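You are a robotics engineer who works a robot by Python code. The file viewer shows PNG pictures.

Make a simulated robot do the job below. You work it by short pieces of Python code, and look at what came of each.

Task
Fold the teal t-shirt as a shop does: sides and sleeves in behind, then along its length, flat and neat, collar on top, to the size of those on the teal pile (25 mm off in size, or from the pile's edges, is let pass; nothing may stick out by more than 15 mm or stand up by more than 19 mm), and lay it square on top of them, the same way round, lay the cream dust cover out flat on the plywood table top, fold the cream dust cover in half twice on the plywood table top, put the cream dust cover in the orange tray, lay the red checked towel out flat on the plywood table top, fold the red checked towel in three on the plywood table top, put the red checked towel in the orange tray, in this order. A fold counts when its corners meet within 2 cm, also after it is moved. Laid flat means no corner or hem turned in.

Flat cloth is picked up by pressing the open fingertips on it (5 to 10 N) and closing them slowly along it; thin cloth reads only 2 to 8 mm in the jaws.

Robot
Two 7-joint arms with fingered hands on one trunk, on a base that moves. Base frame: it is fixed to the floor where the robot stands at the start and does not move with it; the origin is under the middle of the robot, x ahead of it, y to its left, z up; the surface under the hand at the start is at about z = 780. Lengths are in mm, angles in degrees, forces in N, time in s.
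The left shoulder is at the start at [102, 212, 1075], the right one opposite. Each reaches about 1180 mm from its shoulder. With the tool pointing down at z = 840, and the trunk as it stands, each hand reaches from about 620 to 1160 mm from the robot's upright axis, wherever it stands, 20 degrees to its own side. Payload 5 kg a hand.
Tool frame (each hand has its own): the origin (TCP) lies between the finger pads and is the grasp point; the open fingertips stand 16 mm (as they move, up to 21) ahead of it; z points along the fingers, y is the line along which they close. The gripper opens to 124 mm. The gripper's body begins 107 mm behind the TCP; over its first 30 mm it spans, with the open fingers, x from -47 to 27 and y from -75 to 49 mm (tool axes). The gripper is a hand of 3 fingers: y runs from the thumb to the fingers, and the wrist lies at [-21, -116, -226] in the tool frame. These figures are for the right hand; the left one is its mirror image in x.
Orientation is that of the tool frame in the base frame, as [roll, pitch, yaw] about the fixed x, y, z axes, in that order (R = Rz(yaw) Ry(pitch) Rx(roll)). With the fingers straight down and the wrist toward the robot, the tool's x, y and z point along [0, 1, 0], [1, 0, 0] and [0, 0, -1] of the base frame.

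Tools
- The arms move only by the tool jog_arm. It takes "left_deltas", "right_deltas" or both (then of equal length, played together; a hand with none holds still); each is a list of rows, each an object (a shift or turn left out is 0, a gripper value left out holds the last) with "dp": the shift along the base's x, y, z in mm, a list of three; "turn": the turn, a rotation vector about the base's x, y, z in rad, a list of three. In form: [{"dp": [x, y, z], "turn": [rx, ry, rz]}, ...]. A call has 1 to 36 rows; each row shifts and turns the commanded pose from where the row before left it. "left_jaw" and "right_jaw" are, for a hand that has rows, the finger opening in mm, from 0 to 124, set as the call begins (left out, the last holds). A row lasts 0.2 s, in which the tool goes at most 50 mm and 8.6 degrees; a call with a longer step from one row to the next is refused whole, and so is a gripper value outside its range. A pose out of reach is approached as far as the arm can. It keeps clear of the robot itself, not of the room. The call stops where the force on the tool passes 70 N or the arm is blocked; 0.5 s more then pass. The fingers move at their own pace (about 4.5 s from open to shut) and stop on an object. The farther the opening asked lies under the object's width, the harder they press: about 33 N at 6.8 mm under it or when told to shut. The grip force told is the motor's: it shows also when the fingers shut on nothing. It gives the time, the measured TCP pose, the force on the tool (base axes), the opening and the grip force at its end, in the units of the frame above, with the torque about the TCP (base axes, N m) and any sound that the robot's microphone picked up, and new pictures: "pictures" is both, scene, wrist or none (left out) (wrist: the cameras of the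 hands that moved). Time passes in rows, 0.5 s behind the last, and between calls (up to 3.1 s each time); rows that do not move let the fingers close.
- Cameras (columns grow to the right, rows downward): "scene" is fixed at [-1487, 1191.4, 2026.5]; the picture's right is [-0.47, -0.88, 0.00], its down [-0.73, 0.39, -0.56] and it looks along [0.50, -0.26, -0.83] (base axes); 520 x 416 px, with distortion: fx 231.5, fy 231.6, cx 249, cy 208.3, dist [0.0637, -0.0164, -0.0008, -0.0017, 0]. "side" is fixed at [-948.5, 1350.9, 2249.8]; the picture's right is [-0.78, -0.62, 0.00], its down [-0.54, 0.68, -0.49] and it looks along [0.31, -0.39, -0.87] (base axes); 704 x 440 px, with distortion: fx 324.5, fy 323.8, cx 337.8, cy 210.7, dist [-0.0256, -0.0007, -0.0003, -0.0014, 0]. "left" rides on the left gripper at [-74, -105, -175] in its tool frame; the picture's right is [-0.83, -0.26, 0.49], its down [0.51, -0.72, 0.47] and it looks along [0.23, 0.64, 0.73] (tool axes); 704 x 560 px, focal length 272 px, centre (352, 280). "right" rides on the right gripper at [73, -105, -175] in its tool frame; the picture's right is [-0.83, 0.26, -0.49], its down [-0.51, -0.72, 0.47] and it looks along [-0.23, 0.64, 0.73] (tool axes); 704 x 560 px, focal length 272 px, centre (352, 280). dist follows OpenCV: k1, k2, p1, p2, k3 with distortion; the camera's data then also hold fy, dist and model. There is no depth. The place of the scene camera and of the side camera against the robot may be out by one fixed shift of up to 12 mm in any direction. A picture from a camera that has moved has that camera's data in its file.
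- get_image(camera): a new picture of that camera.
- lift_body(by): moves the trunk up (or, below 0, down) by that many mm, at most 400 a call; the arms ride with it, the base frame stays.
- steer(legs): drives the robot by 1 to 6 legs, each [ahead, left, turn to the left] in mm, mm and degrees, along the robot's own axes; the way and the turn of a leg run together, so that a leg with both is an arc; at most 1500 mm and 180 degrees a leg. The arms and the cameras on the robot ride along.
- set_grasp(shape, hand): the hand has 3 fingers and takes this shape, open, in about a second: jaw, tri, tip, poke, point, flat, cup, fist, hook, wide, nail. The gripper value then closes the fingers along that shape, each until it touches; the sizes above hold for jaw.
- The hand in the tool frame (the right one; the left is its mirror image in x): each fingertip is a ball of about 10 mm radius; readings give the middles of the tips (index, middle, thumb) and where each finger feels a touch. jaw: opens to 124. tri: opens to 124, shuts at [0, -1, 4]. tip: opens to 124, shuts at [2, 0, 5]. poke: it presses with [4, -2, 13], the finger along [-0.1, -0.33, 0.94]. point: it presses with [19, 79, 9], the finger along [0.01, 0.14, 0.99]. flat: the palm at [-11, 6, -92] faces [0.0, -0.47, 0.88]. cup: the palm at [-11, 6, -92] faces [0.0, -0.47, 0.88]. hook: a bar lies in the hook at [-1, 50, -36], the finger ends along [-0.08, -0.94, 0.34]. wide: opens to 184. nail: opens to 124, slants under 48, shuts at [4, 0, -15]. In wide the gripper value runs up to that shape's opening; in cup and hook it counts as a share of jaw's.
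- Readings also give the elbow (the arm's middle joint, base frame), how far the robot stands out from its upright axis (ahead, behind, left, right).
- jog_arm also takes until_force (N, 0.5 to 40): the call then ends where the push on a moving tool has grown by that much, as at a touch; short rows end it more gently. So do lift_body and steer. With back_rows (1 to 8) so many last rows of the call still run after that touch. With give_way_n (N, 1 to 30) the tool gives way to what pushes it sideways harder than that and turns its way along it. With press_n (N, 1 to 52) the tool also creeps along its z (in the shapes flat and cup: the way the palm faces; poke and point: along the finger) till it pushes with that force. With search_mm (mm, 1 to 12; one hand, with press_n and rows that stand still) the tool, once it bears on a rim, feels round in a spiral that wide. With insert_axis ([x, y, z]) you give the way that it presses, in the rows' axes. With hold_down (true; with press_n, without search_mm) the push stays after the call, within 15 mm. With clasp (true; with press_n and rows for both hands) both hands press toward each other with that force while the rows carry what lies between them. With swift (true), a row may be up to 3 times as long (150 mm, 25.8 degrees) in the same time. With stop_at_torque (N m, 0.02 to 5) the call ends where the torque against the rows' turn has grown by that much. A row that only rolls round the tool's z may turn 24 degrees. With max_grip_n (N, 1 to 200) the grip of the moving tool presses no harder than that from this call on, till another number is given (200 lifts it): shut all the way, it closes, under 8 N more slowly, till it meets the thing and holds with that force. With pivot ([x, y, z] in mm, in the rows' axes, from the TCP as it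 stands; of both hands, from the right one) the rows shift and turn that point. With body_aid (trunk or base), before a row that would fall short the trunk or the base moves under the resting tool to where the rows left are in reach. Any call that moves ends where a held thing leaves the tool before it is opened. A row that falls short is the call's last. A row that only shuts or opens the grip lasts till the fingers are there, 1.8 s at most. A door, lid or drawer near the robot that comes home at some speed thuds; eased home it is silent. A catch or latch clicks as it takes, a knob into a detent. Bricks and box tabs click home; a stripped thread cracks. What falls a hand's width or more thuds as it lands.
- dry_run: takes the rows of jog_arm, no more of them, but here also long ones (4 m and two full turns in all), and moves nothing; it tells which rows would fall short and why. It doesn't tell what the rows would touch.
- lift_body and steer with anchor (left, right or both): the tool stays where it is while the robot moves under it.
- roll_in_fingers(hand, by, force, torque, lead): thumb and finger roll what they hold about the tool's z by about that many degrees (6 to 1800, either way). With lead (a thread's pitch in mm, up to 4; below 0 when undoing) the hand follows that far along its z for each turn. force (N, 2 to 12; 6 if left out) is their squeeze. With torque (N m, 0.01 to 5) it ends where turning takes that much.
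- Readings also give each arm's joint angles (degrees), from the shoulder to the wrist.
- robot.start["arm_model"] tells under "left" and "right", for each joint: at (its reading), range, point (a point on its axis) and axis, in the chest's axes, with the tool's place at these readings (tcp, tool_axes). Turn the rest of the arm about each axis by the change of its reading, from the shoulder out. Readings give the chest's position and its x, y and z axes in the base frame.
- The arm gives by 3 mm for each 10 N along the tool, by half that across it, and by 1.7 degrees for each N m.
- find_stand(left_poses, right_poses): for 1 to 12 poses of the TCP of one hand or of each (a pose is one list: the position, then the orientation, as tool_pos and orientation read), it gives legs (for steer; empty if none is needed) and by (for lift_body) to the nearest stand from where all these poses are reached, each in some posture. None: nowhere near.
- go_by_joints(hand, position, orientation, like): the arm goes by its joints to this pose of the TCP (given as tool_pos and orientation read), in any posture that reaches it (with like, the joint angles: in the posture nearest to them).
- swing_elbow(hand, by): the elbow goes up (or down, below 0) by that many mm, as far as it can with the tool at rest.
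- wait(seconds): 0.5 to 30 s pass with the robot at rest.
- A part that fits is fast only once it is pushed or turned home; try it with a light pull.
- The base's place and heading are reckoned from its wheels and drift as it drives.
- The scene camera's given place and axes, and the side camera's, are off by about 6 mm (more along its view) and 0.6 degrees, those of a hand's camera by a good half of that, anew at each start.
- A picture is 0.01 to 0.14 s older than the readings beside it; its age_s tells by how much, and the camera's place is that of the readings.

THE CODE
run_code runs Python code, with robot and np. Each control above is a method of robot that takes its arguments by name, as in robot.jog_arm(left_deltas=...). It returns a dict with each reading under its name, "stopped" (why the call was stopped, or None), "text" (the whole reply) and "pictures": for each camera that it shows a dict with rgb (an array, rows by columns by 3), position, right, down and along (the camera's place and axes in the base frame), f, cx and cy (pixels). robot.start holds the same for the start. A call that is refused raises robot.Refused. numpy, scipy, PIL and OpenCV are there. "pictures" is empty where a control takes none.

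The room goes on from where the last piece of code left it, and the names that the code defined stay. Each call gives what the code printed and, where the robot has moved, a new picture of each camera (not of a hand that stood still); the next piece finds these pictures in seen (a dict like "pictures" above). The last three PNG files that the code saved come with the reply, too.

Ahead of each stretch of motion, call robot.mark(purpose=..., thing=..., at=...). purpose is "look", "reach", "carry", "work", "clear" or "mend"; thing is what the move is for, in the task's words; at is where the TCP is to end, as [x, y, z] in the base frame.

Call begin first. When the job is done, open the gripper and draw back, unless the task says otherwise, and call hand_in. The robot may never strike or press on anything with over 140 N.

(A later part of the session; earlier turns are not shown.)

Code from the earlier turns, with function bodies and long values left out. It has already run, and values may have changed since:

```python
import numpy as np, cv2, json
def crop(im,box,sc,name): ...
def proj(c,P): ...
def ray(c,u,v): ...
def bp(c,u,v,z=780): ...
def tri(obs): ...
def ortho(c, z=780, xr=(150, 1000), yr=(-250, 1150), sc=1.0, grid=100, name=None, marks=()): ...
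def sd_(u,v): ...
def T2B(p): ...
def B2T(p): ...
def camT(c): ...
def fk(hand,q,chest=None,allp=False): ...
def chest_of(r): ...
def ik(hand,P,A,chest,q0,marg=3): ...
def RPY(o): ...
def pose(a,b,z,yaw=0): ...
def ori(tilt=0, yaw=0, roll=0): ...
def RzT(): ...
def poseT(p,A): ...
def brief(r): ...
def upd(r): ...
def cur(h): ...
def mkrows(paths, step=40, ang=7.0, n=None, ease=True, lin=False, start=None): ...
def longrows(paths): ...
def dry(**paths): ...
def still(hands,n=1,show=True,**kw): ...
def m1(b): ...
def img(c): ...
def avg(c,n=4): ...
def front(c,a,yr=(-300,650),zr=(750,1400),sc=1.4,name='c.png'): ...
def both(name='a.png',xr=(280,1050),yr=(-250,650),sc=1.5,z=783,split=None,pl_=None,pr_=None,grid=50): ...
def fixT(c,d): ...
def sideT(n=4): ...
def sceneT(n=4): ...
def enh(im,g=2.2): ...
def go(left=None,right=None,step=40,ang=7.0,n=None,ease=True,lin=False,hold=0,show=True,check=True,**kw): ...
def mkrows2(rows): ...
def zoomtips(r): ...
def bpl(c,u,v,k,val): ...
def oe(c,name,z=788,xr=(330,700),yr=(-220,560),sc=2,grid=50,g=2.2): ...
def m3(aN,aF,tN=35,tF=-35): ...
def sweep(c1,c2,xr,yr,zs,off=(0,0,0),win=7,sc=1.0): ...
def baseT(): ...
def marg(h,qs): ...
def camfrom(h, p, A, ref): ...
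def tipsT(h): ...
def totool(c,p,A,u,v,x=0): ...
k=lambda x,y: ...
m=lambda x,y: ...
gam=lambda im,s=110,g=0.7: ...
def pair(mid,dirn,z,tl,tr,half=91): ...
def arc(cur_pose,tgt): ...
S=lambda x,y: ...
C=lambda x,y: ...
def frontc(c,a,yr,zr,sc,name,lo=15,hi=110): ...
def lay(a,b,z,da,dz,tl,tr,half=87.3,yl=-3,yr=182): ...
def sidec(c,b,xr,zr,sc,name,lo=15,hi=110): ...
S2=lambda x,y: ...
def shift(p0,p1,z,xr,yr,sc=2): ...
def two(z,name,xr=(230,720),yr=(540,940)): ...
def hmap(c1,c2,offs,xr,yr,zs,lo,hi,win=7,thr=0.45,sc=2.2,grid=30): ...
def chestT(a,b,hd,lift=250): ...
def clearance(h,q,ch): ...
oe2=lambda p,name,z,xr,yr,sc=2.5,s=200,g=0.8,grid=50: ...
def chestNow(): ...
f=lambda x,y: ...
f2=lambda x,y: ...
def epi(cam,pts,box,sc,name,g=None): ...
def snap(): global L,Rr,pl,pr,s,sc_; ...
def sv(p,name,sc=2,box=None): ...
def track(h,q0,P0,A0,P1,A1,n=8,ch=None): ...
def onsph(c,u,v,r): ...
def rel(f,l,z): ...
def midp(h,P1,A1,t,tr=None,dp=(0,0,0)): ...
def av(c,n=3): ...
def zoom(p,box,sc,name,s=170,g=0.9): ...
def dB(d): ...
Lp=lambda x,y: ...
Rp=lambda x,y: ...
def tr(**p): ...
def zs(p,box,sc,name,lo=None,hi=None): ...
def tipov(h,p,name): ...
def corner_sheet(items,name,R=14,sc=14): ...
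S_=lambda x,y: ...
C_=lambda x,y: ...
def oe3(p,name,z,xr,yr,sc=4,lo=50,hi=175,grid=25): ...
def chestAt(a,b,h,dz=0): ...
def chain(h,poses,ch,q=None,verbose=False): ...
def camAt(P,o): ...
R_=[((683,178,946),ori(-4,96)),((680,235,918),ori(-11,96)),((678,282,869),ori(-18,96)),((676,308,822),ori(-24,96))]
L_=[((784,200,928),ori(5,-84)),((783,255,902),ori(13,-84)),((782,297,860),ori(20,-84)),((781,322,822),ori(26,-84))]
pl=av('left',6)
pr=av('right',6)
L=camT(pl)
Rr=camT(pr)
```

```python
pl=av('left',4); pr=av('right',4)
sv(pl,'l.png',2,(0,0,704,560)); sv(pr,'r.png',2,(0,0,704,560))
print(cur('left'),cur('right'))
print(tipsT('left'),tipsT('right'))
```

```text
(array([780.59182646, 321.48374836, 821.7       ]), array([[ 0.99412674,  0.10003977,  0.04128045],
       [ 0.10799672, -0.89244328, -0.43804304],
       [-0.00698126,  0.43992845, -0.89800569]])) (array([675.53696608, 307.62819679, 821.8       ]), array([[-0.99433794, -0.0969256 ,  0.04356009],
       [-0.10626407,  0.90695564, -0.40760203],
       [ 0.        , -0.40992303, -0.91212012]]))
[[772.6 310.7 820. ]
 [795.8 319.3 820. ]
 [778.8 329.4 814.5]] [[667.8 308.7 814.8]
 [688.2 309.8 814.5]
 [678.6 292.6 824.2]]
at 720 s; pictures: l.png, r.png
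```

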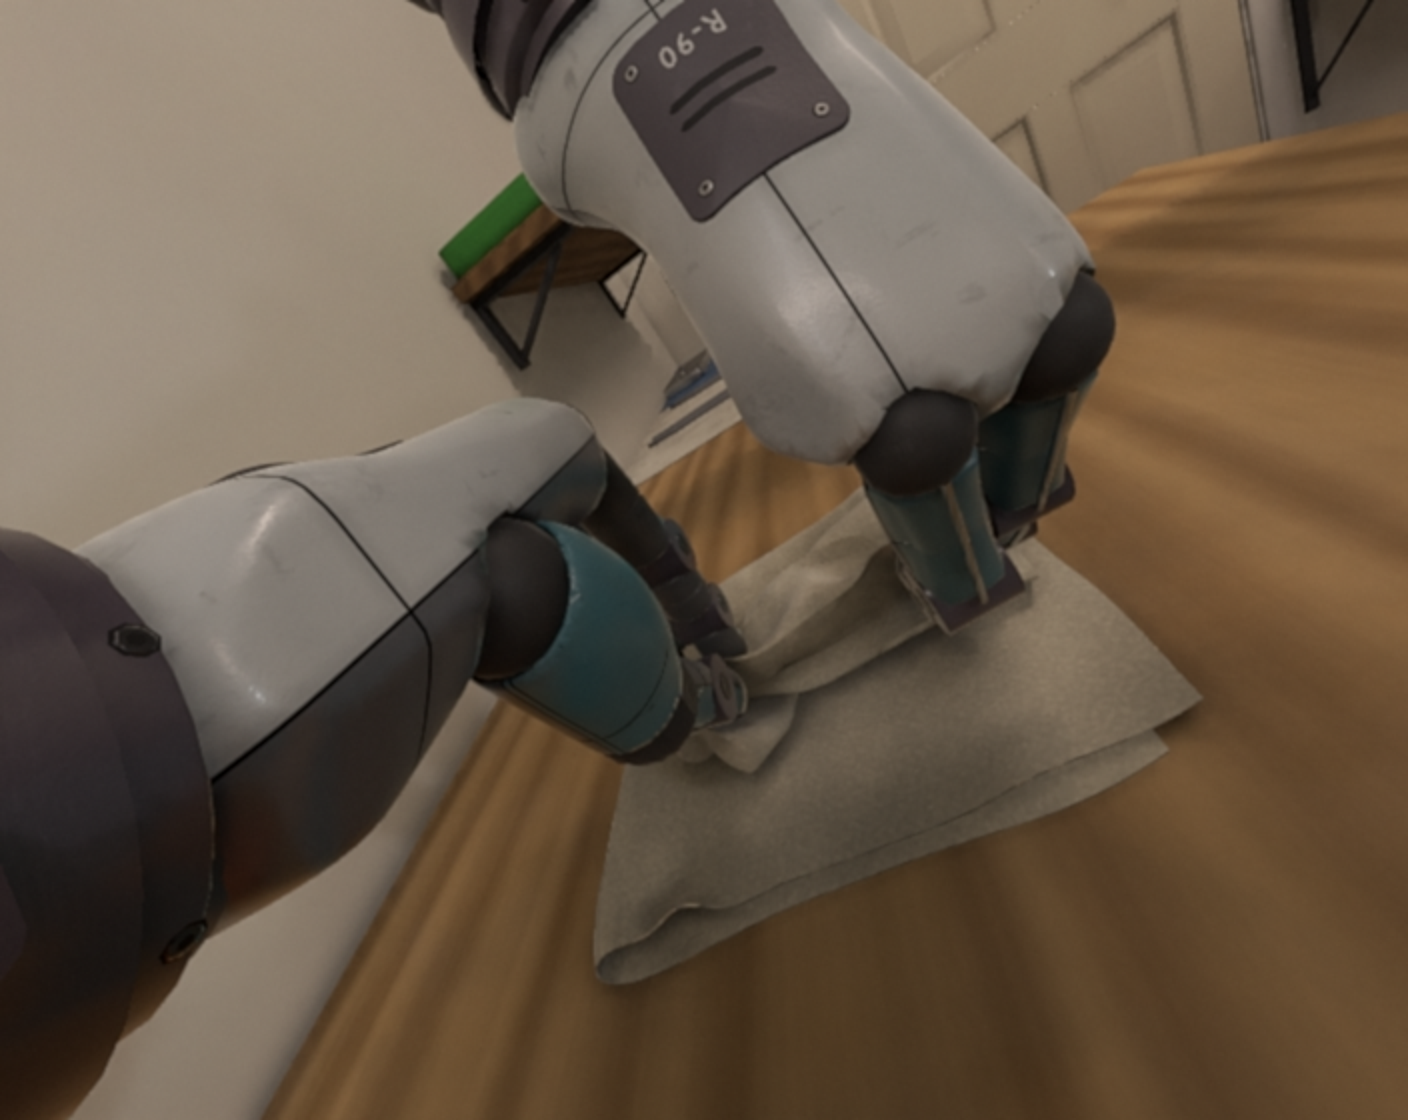

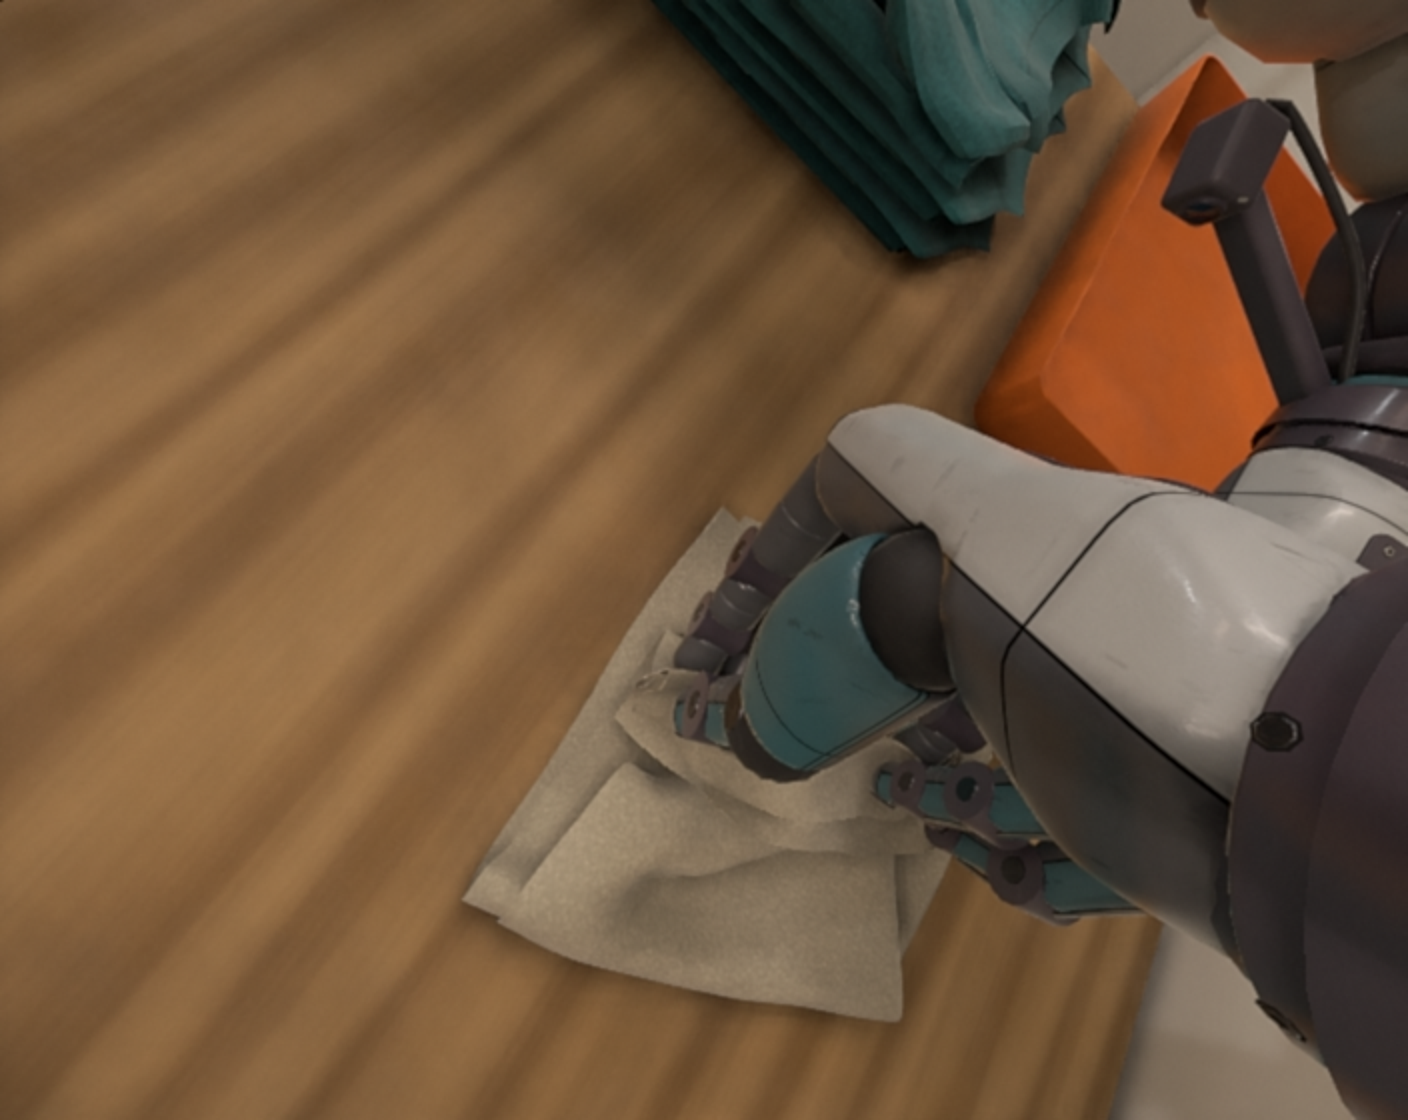

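```python
robot.mark(purpose='work',thing='cream dust cover',at=list(T2B([675.5,314,813])))
go(left=[([781,330,816],ori(26,-84))],right=[([675.5,314,814],ori(-24,96))],step=6)
robot.mark(purpose='clear',thing='cream dust cover',at=list(T2B([790,350,880])))
go(left=[([781,331,820],ori(26,-84))],n=5,left_jaw=30)
go(left=[([790,352,880],ori(22,-84))],step=20,left_jaw=30)
pl=av('left',4); pr=av('right',4)
sv(pl,'l.png',3,(230,200,640,520)); sv(pr,'r.png',3,(200,220,560,540))
```

```text
stopped: None | t 720.8
left T [781.2 330.5 815.7] ori [154.0, -0.3, 12.0] F [0.2, 0.1, 0.2] open 0.0 grip 32.6 q [81.2, 47.3, -69.4, 74.6, 134.7, -57.4, -86.9] elb [ 378.  687. 1068.]
right T [676.  314.6 813.7] ori [-156.2, 0.4, -167.6] F [0.2, -1.1, -0.3] open 0.0 grip 32.8 q [108.4, 8.5, -103.5, 82.5, 89.3, -62.3, -22.1] elb [ 558. -102. 1187.]
stopped: None | t 722.9
left T [781.6 330.9 819.3] ori [154.2, 0.1, 12.4] F [0.7, 0.3, 0.4] open 30.0 grip 0.0 q [81.4, 47.6, -69.5, 75.1, 134.3, -57.1, -85.7] elb [ 377.  688. 1070.]
right T [675.9 314.6 813.6] ori [-156.2, 0.4, -167.6] F [0.3, -1.1, -0.3] open 0.0 grip 32.2 q [108.4, 8.5, -103.5, 82.5, 89.3, -62.2, -22.1] elb [ 558. -102. 1186.]
stopped: None | t 724.7
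left T [789.1 351.7 880.8] ori [157.6, 0.0, 12.4] F [0.6, 0.4, 0.2] open 30.0 grip 0.0 q [87.5, 50.3, -70.9, 78.1, 131.6, -59.4, -79.0] elb [ 381.  704. 1108.]
right T [675.9 314.5 813.5] ori [-156.3, 0.2, -167.7] F [0.3, -1.3, -0.4] open 0.0 grip 33.5 q [108.5, 8.5, -103.4, 82.6, 89.3, -62.3, -22.0] elb [ 558. -102. 1186.]
at 725 s; pictures: scene, right, left, side, l.png, r.png
```

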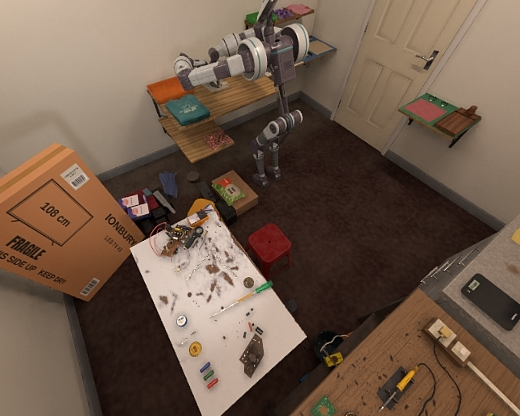

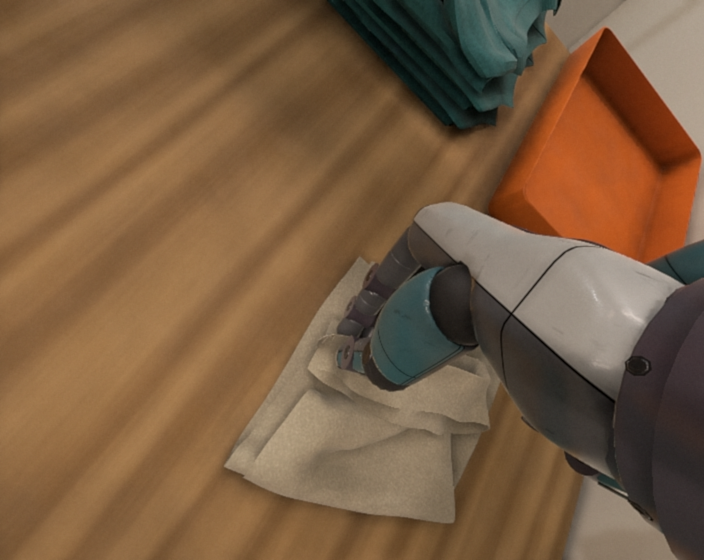

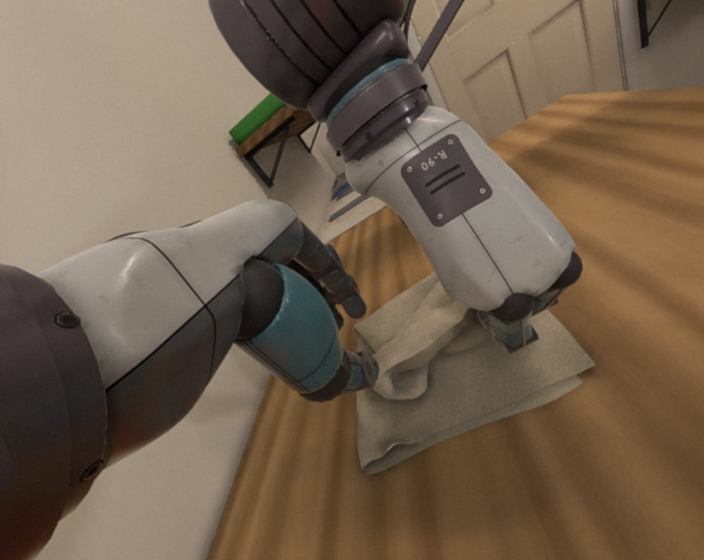

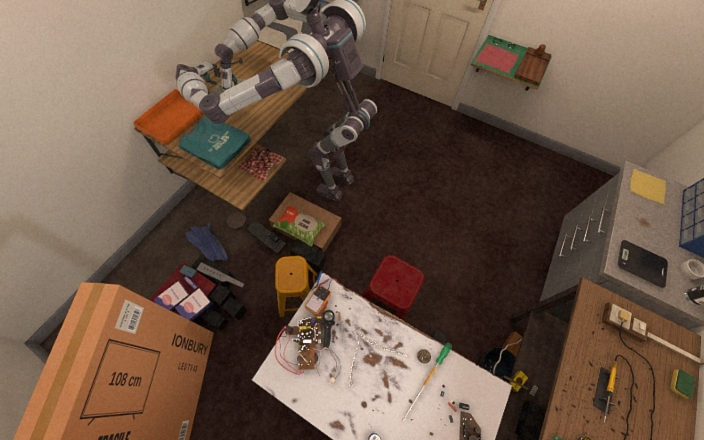

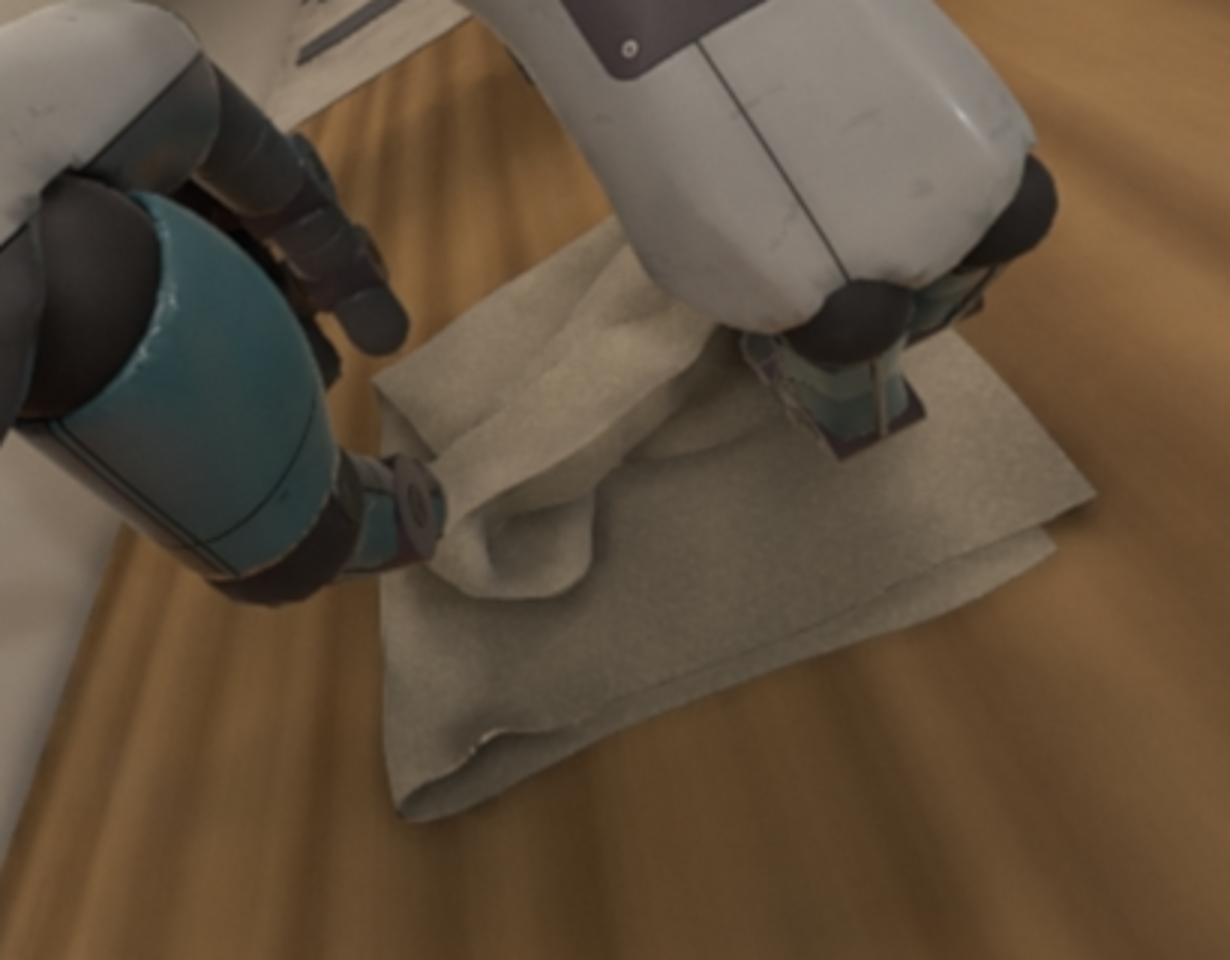

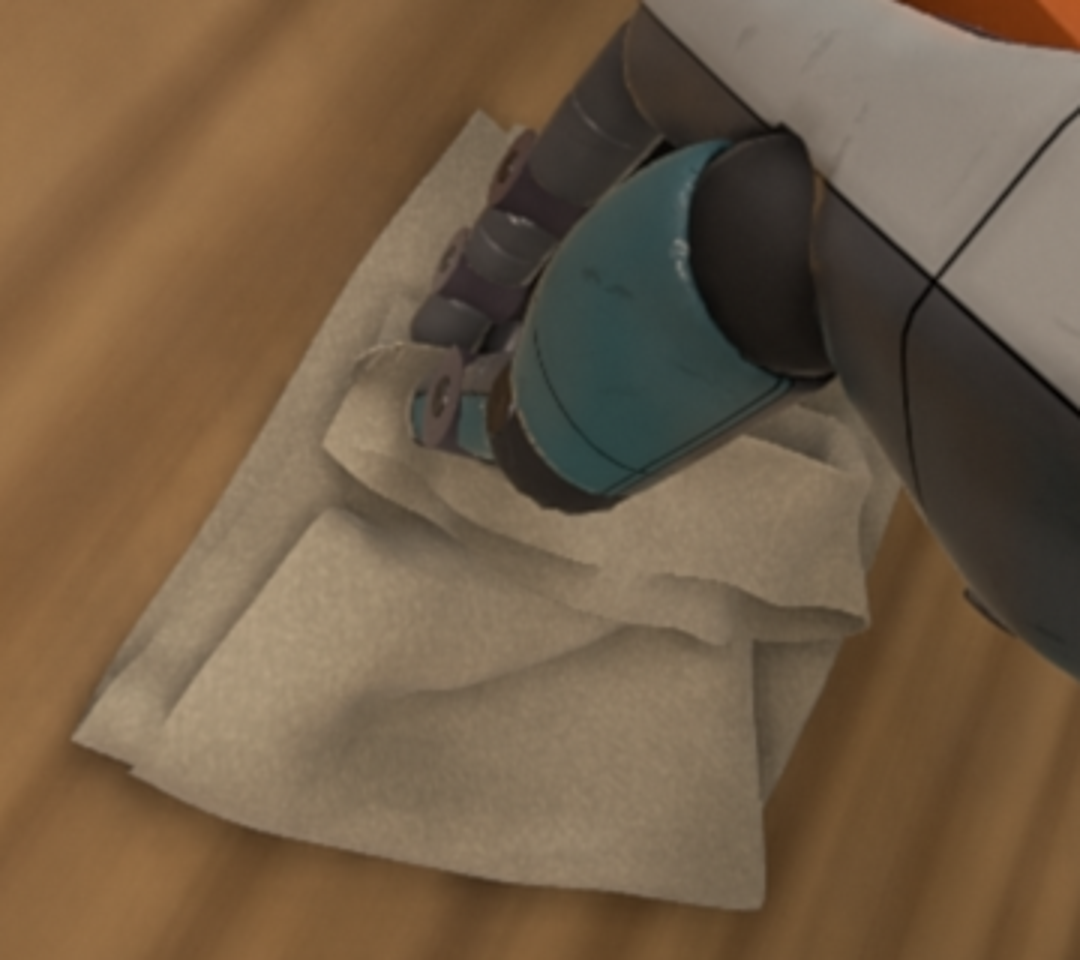

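```python
oe3(pr,'o1.png',790,(620,900),(150,430),sc=4,lo=50,hi=175)
oe3(pl,'o2.png',790,(620,900),(150,430),sc=4,lo=40,hi=150)
cr=camT(pr); cl=camT(pl)
def P3(x,y,ox=200,oy=220,s=3): return (ox+x/s,oy+y/s)
for nm,(x,y) in dict(farcorner=(867,628),farcornerT=(862,612),Bedge_far=(722,645),Bedge_mid=(590,608),Tedge=(640,575),apexfar=(868,480),hingefar=(765,905),nearcorner=(323,445),faredge=(752,645)).items():
    u,v=P3(x,y)
    print(nm,[bp(cr,u,v,z).round(0).tolist() for z in (790,800,810,820)])
print(tri([(cr,*P3(765,905)),(cl,230+373/3-2,200+380/3)]))
print(tri([(cr,*P3(745,437)),(cl,230+497/3-2,200+495/3)]))
zs(pr,(380,330,520,460),8,'z.png',60,170)
```

```text
farcorner [[856.0, 320.0, 790.0], [845.0, 318.0, 800.0], [834.0, 317.0, 810.0], [822.0, 315.0, 820.0]]
farcornerT [[852.0, 323.0, 790.0], [841.0, 321.0, 800.0], [830.0, 320.0, 810.0], [819.0, 318.0, 820.0]]
Bedge_far [[806.0, 289.0, 790.0], [797.0, 289.0, 800.0], [788.0, 289.0, 810.0], [779.0, 288.0, 820.0]]
Bedge_mid [[758.0, 277.0, 790.0], [751.0, 277.0, 800.0], [745.0, 278.0, 810.0], [738.0, 278.0, 820.0]]
Tedge [[769.0, 293.0, 790.0], [761.0, 292.0, 800.0], [754.0, 292.0, 810.0], [747.0, 291.0, 820.0]]
apexfar [[834.0, 362.0, 790.0], [824.0, 358.0, 800.0], [813.0, 355.0, 810.0], [803.0, 351.0, 820.0]]
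hingefar [[857.0, 234.0, 790.0], [846.0, 236.0, 800.0], [834.0, 238.0, 810.0], [823.0, 240.0, 820.0]]
nearcorner [[663.0, 275.0, 790.0], [661.0, 275.0, 800.0], [658.0, 275.0, 810.0], [655.0, 276.0, 820.0]]
faredge [[816.0, 294.0, 790.0], [807.0, 294.0, 800.0], [797.0, 293.0, 810.0], [788.0, 293.0, 820.0]]
(array([842.5693779 , 236.52751606, 802.63152247]), [array([-0.1, -0.1]), array([-0., -0.])])
(array([774.81007729, 340.11642534, 813.61852786]), [array([9.1, 7.5]), array([10.4,  2.3])])
at 725 s; pictures: o1.png, o2.png, z.png
```

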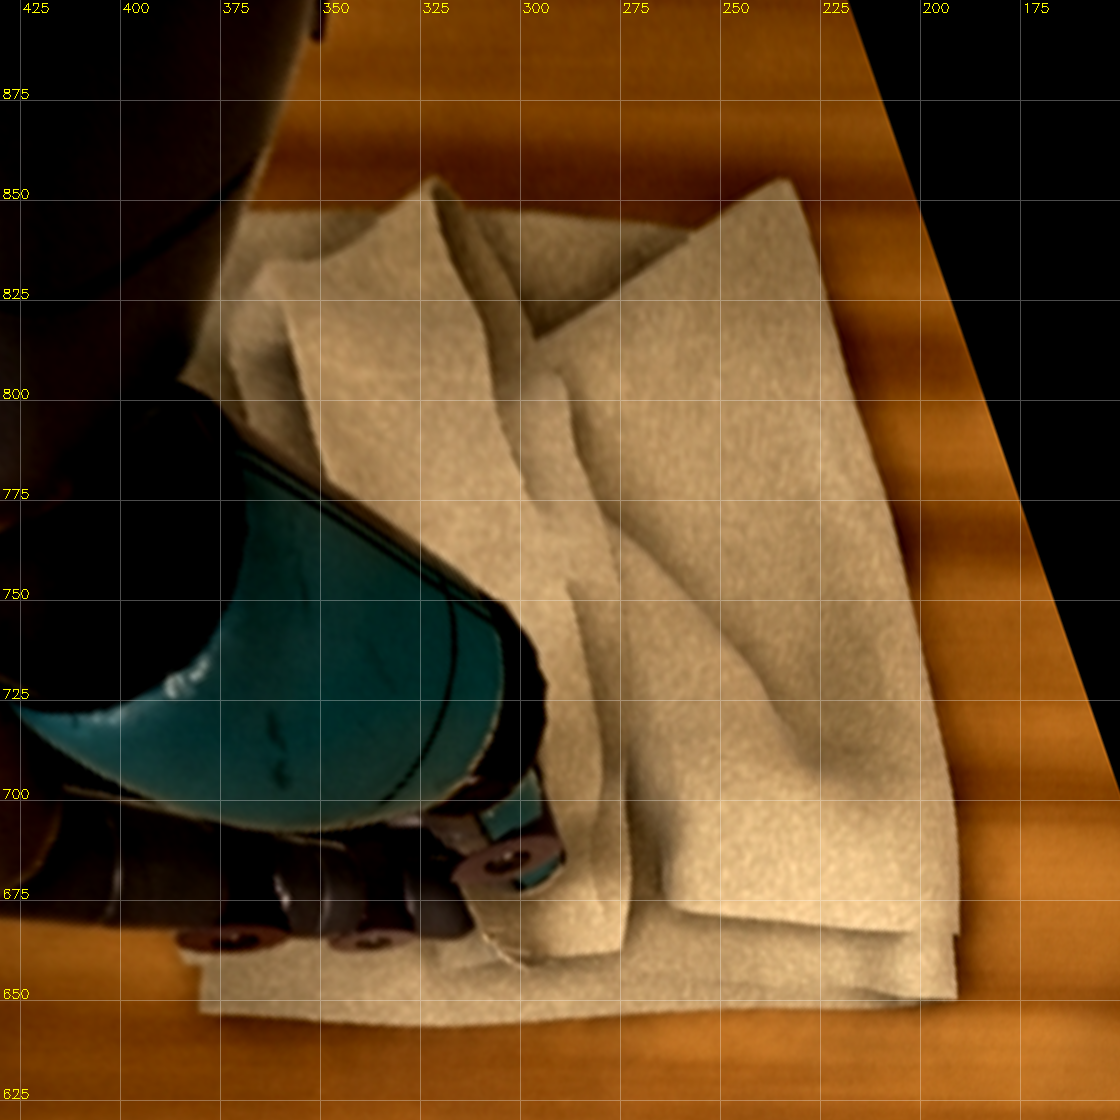

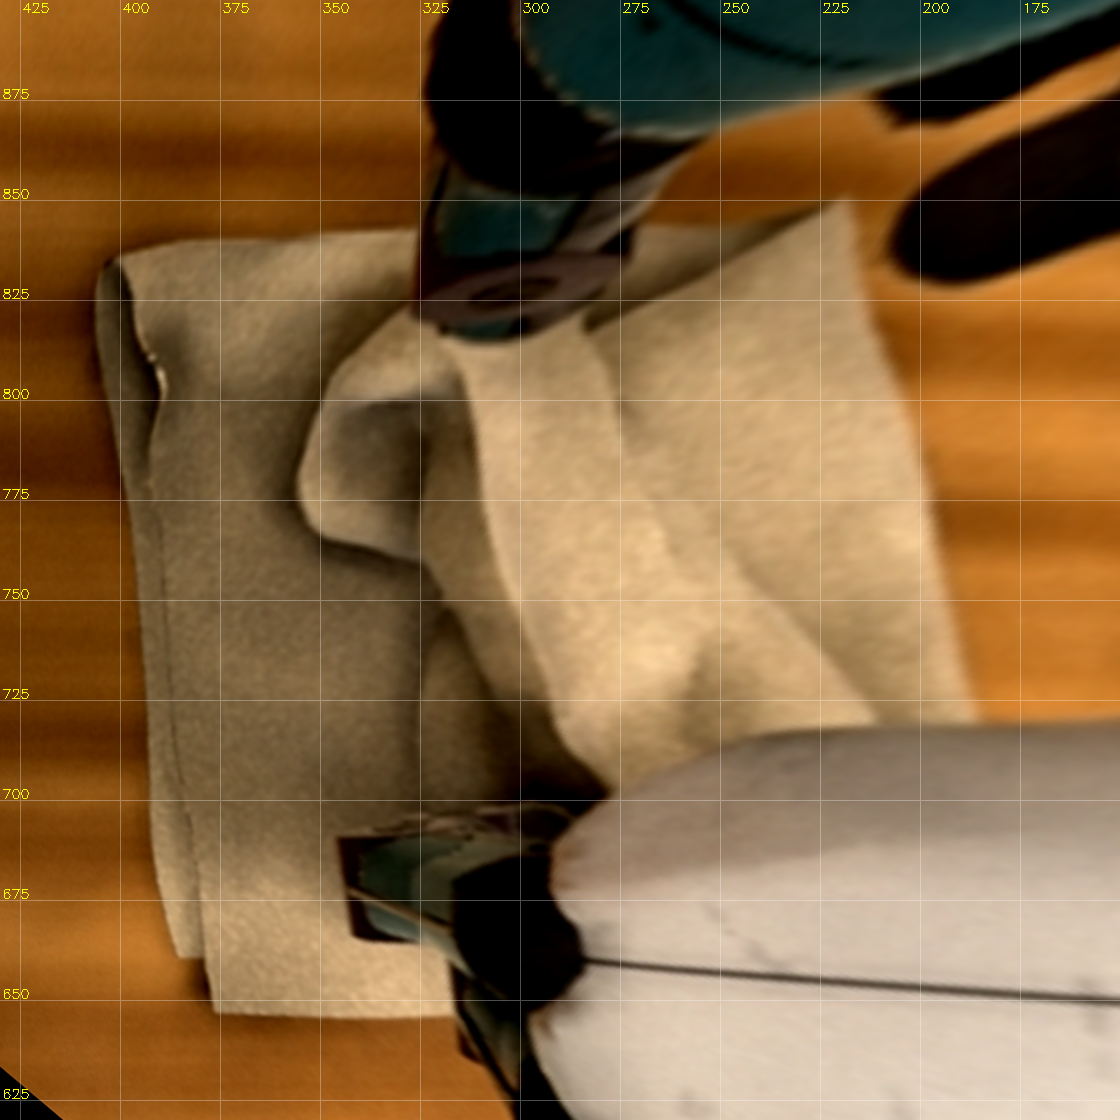

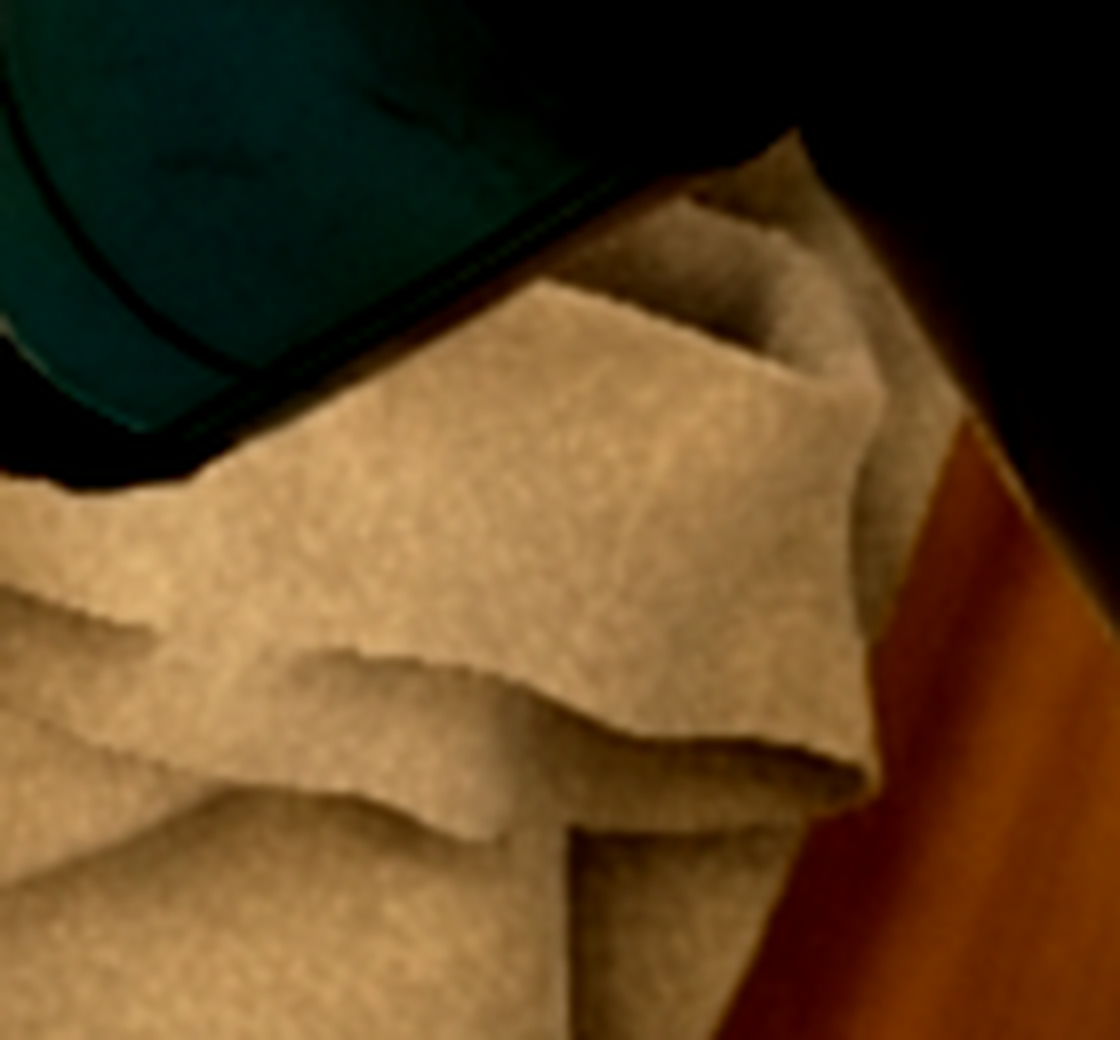

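```python
for tl in (-20,-30,-40):
  for yw in (-60,-70):
    try:
        r=dry(left=[([815,325,880],ori(0,-75)),([822,305,850],ori(tl,yw)),([822,305,812],ori(tl,yw)),([830,330,850],ori(0,-75)),([836,395,812],ori(35,-84))])
        print(tl,yw,str(r)[:400])
    except Exception as e: print(tl,yw,'ERR',str(e)[:300])
    try:
        print(tr(left=[([815,325,880],ori(0,-75)),([822,305,850],ori(tl,yw)),([822,305,812],ori(tl,yw)),([830,330,850],ori(0,-75)),([836,395,812],ori(35,-84))]))
    except Exception as e: print('tr ERR',str(e)[:300])
print(ori(-30,-60))
```

```text
left hand would fall short: row 2, 3, 4 (row 2: the arm would meet the other arm; short by 14.0 mm and 9.0 degrees; another posture of the arm reaches the last pose; with body_aid the robot looks for a place from which the rows are in reach)
left fingertips at the last pose, as now bent (base frame): [[784.0, 460.0, 822.0], [808.0, 465.0, 822.0], [783.0, 504.0, 793.0]]
-20 -60 left hand would fall short: row 2, 3, 4 (row 2: the arm would meet the other arm; short by 14.0 mm and 9.0 degrees; another posture of the arm reaches the last pose; with body_aid the robot looks for a place from which the rows are in reach)
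left fingertips at the last pose, as now bent (base frame): [[784.0, 460.0, 822.0], [808.0, 465.0, 822.0], [783.0, 504.0, 793.0]]
left hand would fall short: row 7, 8, 9 (row 7: the arm would meet the other arm; short by 5.0 mm and 3.0 degrees; another posture of the arm reaches the last pose; with body_aid the robot looks for a
left hand would fall short: row 2, 3 (row 2: the arm would meet the other arm; short by 9.0 mm and 5.0 degrees; another posture of the arm reaches the last pose; with body_aid the robot looks for a place from which the rows are in reach)
left fingertips at the last pose, as now bent (base frame): [[784.0, 460.0, 822.0], [808.0, 465.0, 822.0], [783.0, 504.0, 793.0]]
-20 -70 left hand would fall short: row 2, 3 (row 2: the arm would meet the other arm; short by 9.0 mm and 5.0 degrees; another posture of the arm reaches the last pose; with body_aid the robot looks for a place from which the rows are in reach)
left fingertips at the last pose, as now bent (base frame): [[784.0, 460.0, 822.0], [808.0, 465.0, 822.0], [783.0, 504.0, 793.0]]
left hand would fall short: row 7, 8 (row 7: the arm would meet the other arm; short by 5.0 mm and 2.0 degrees; another posture of the arm reaches the last pose; with body_aid the robot looks for a pl
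left hand would fall short: row 2, 3, 4 (row 2: the arm would meet the other arm; short by 18.0 mm and 16.0 degrees; another posture of the arm reaches the last pose; with body_aid the robot looks for a place from which the rows are in reach)
left fingertips at the last pose, as now bent (base frame): [[784.0, 460.0, 822.0], [808.0, 465.0, 822.0], [783.0, 504.0, 793.0]]
-30 -60 left hand would fall short: row 2, 3, 4 (row 2: the arm would meet the other arm; short by 18.0 mm and 16.0 degrees; another posture of the arm reaches the last pose; with body_aid the robot looks for a place from which the rows are in reach)
left fingertips at the last pose, as now bent (base frame): [[784.0, 460.0, 822.0], [808.0, 465.0, 822.0], [783.0, 504.0, 793.0]]
left hand would fall short: row 8, 9, 10 (row 8: the arm would meet the other arm; short by 8.0 mm and 6.0 degrees; another posture of the arm reaches the last pose; with body_aid the robot looks for 
left hand would fall short: row 2, 3, 4 (row 2: the arm would meet the other arm; short by 15.0 mm and 13.0 degrees; another posture of the arm reaches the last pose; with body_aid the robot looks for a place from which the rows are in reach)
left fingertips at the last pose, as now bent (base frame): [[784.0, 460.0, 822.0], [808.0, 465.0, 822.0], [783.0, 504.0, 793.0]]
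-30 -70 left hand would fall short: row 2, 3, 4 (row 2: the arm would meet the other arm; short by 15.0 mm and 13.0 degrees; another posture of the arm reaches the last pose; with body_aid the robot looks for a place from which the rows are in reach)
left fingertips at the last pose, as now bent (base frame): [[784.0, 460.0, 822.0], [808.0, 465.0, 822.0], [783.0, 504.0, 793.0]]
left hand would fall short: row 8, 9, 10 (row 8: the arm would meet the other arm; short by 9.0 mm and 6.0 degrees; another posture of the arm reaches the last pose; with body_aid the robot looks for 
left hand would fall short: row 2, 3, 4 (row 2: the arm would meet the other arm; short by 20.0 mm and 23.0 degrees; another posture of the arm reaches the last pose; with body_aid the robot looks for a place from which the rows are in reach)
left fingertips at the last pose, as now bent (base frame): [[784.0, 460.0, 822.0], [808.0, 465.0, 822.0], [783.0, 504.0, 793.0]]
-40 -60 left hand would fall short: row 2, 3, 4 (row 2: the arm would meet the other arm; short by 20.0 mm and 23.0 degrees; another posture of the arm reaches the last pose; with body_aid the robot looks for a place from which the rows are in reach)
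left fingertips at the last pose, as now bent (base frame): [[784.0, 460.0, 822.0], [808.0, 465.0, 822.0], [783.0, 504.0, 793.0]]
left hand would fall short: row 8, 9, 10, 11, 12 (row 8: the arm would meet the other arm; short by 2.0 mm and 3.0 degrees; another posture of the arm reaches the last pose; with body_aid the robot lo
left hand would fall short: row 2, 3, 4 (row 2: the arm would meet the other arm; short by 19.0 mm and 20.0 degrees; another posture of the arm reaches the last pose; with body_aid the robot looks for a place from which the rows are in reach)
left fingertips at the last pose, as now bent (base frame): [[784.0, 460.0, 822.0], [808.0, 465.0, 822.0], [783.0, 504.0, 793.0]]
-40 -70 left hand would fall short: row 2, 3, 4 (row 2: the arm would meet the other arm; short by 19.0 mm and 20.0 degrees; another posture of the arm reaches the last pose; with body_aid the robot looks for a place from which the rows are in reach)
left fingertips at the last pose, as now bent (base frame): [[784.0, 460.0, 822.0], [808.0, 465.0, 822.0], [783.0, 504.0, 793.0]]
left hand would fall short: row 8, 9, 10, 11, 12 (row 8: the arm would meet the other arm; short by 3.0 mm and 3.0 degrees; another posture of the arm reaches the last pose; with body_aid the robot lo
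[[ 0.8660254  0.4330127 -0.25     ]
 [ 0.5       -0.75       0.4330127]
 [ 0.        -0.5       -0.8660254]]
at 725 s; pictures: scene, side
```

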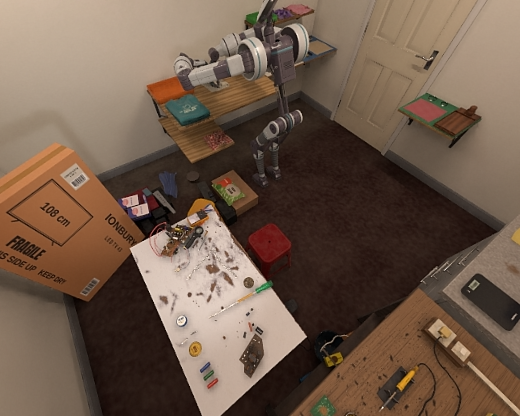

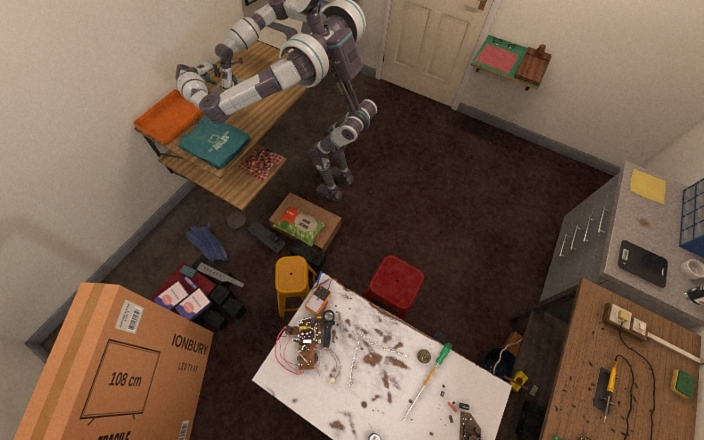

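```python
for tl,trr in ((-15,20),(-20,25),(-30,30)):
  for yw in (-65,):
    r=dry(left=[([815,335,880],ori(10,-80)),([822,310,860],ori(tl,yw)),([822,310,812],ori(tl,yw)),([830,335,850],ori(0,-78)),([836,395,812],ori(30,-84))],
          right=[([676,325,850],ori(0,96)),([672,295,860],ori(trr,92)),([672,295,812],ori(trr,92)),([672,320,850],ori(0,96)),([670,370,812],ori(-28,96))])
```

```text
every row is in reach
left fingertips at the last pose, as now bent (base frame): [[784.0, 459.0, 820.0], [808.0, 464.0, 820.0], [783.0, 505.0, 795.0]]
right fingertips at the last pose, as now bent (base frame): [[618.0, 442.0, 806.0], [638.0, 445.0, 805.0], [630.0, 427.0, 816.0]]
every row is in reach
left fingertips at the last pose, as now bent (base frame): [[784.0, 459.0, 820.0], [808.0, 464.0, 820.0], [783.0, 505.0, 795.0]]
right fingertips at the last pose, as now bent (base frame): [[618.0, 442.0, 806.0], [638.0, 445.0, 805.0], [630.0, 427.0, 816.0]]
every row is in reach
left fingertips at the last pose, as now bent (base frame): [[784.0, 459.0, 820.0], [808.0, 464.0, 820.0], [783.0, 505.0, 795.0]]
right fingertips at the last pose, as now bent (base frame): [[618.0, 442.0, 806.0], [638.0, 445.0, 805.0], [630.0, 427.0, 816.0]]
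at 725 s; pictures: scene, side
```

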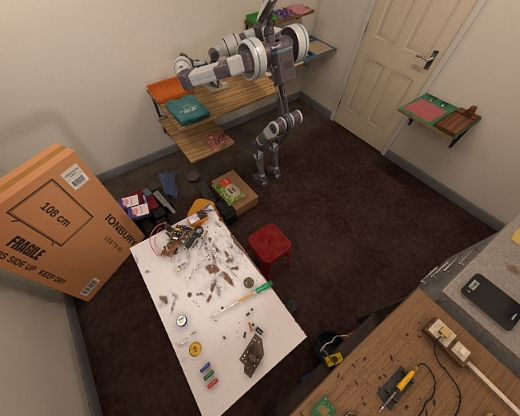

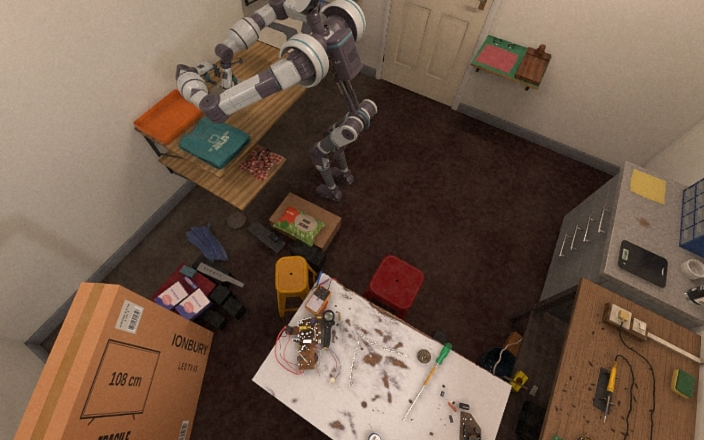

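```python
robot.mark(purpose='work',thing='cream dust cover',at=list(T2B([672,332,815])))
go(right=[([672,332,815],ori(-24,96))],step=8)
robot.mark(purpose='reach',thing='cream dust cover',at=list(T2B([670,310,872])))
go(right=[([672,333,819],ori(-24,96))],n=5,right_jaw=34)
go(right=[([673,345,860],ori(-15,96)),([670,312,872],ori(22,92))],left=[([800,348,882],ori(15,-82)),([820,315,872],ori(-20,-68))],step=20,right_jaw=34,left_jaw=40)
pl=av('left',4); pr=av('right',4)
sv(pl,'l.png',3,(230,160,640,520)); sv(pr,'r.png',3,(160,160,560,520))
```

```text
stopped: None | t 725.8
left T [789.2 351.6 880.8] ori [157.6, 0.0, 12.4] F [0.4, 0.3, -0.1] open 30.0 grip 0.1 q [87.5, 50.3, -70.9, 78.1, 131.6, -59.4, -79.1] elb [ 381.  704. 1108.]
right T [672.4 331.5 815.4] ori [-155.9, 0.0, -167.7] F [0.4, -1.5, -0.4] open 0.0 grip 33.3 q [108.3, 6.5, -103.0, 81.1, 89.4, -63.2, -21.5] elb [ 559.  -85. 1184.]
stopped: None | t 727.6
left T [789.3 351.7 881. ] ori [157.6, 0.0, 12.4] F [0.4, 0.5, 0.0] open 30.0 grip 0.1 q [87.4, 50.3, -70.9, 78.0, 131.7, -59.4, -79.1] elb [ 381.  704. 1108.]
right T [672.  333.1 818.8] ori [-155.9, 0.0, -167.7] F [0.3, -1.1, -0.3] open 33.6 grip 0.1 q [108.9, 6.3, -103.5, 81.1, 90.0, -62.9, -21.4] elb [ 561.  -83. 1189.]
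stopped: None | t 730.1
left T [819.8 314.8 871.7] ori [-159.8, 0.2, 28.1] F [0.3, 0.4, 0.5] open 38.1 grip 0.2 q [109.0, 37.0, -95.6, 78.8, 94.7, -64.6, -28.5] elb [ 484.  617. 1206.]
right T [670.  311.7 871.7] ori [157.8, 0.0, -171.6] F [1.0, 1.0, 0.7] open 33.6 grip 0.1 q [89.5, 28.7, -81.1, 94.5, 106.4, -38.5, -47.7] elb [ 480. -264. 1069.]
at 730 s; pictures: scene, right, left, side, l.png, r.png
```

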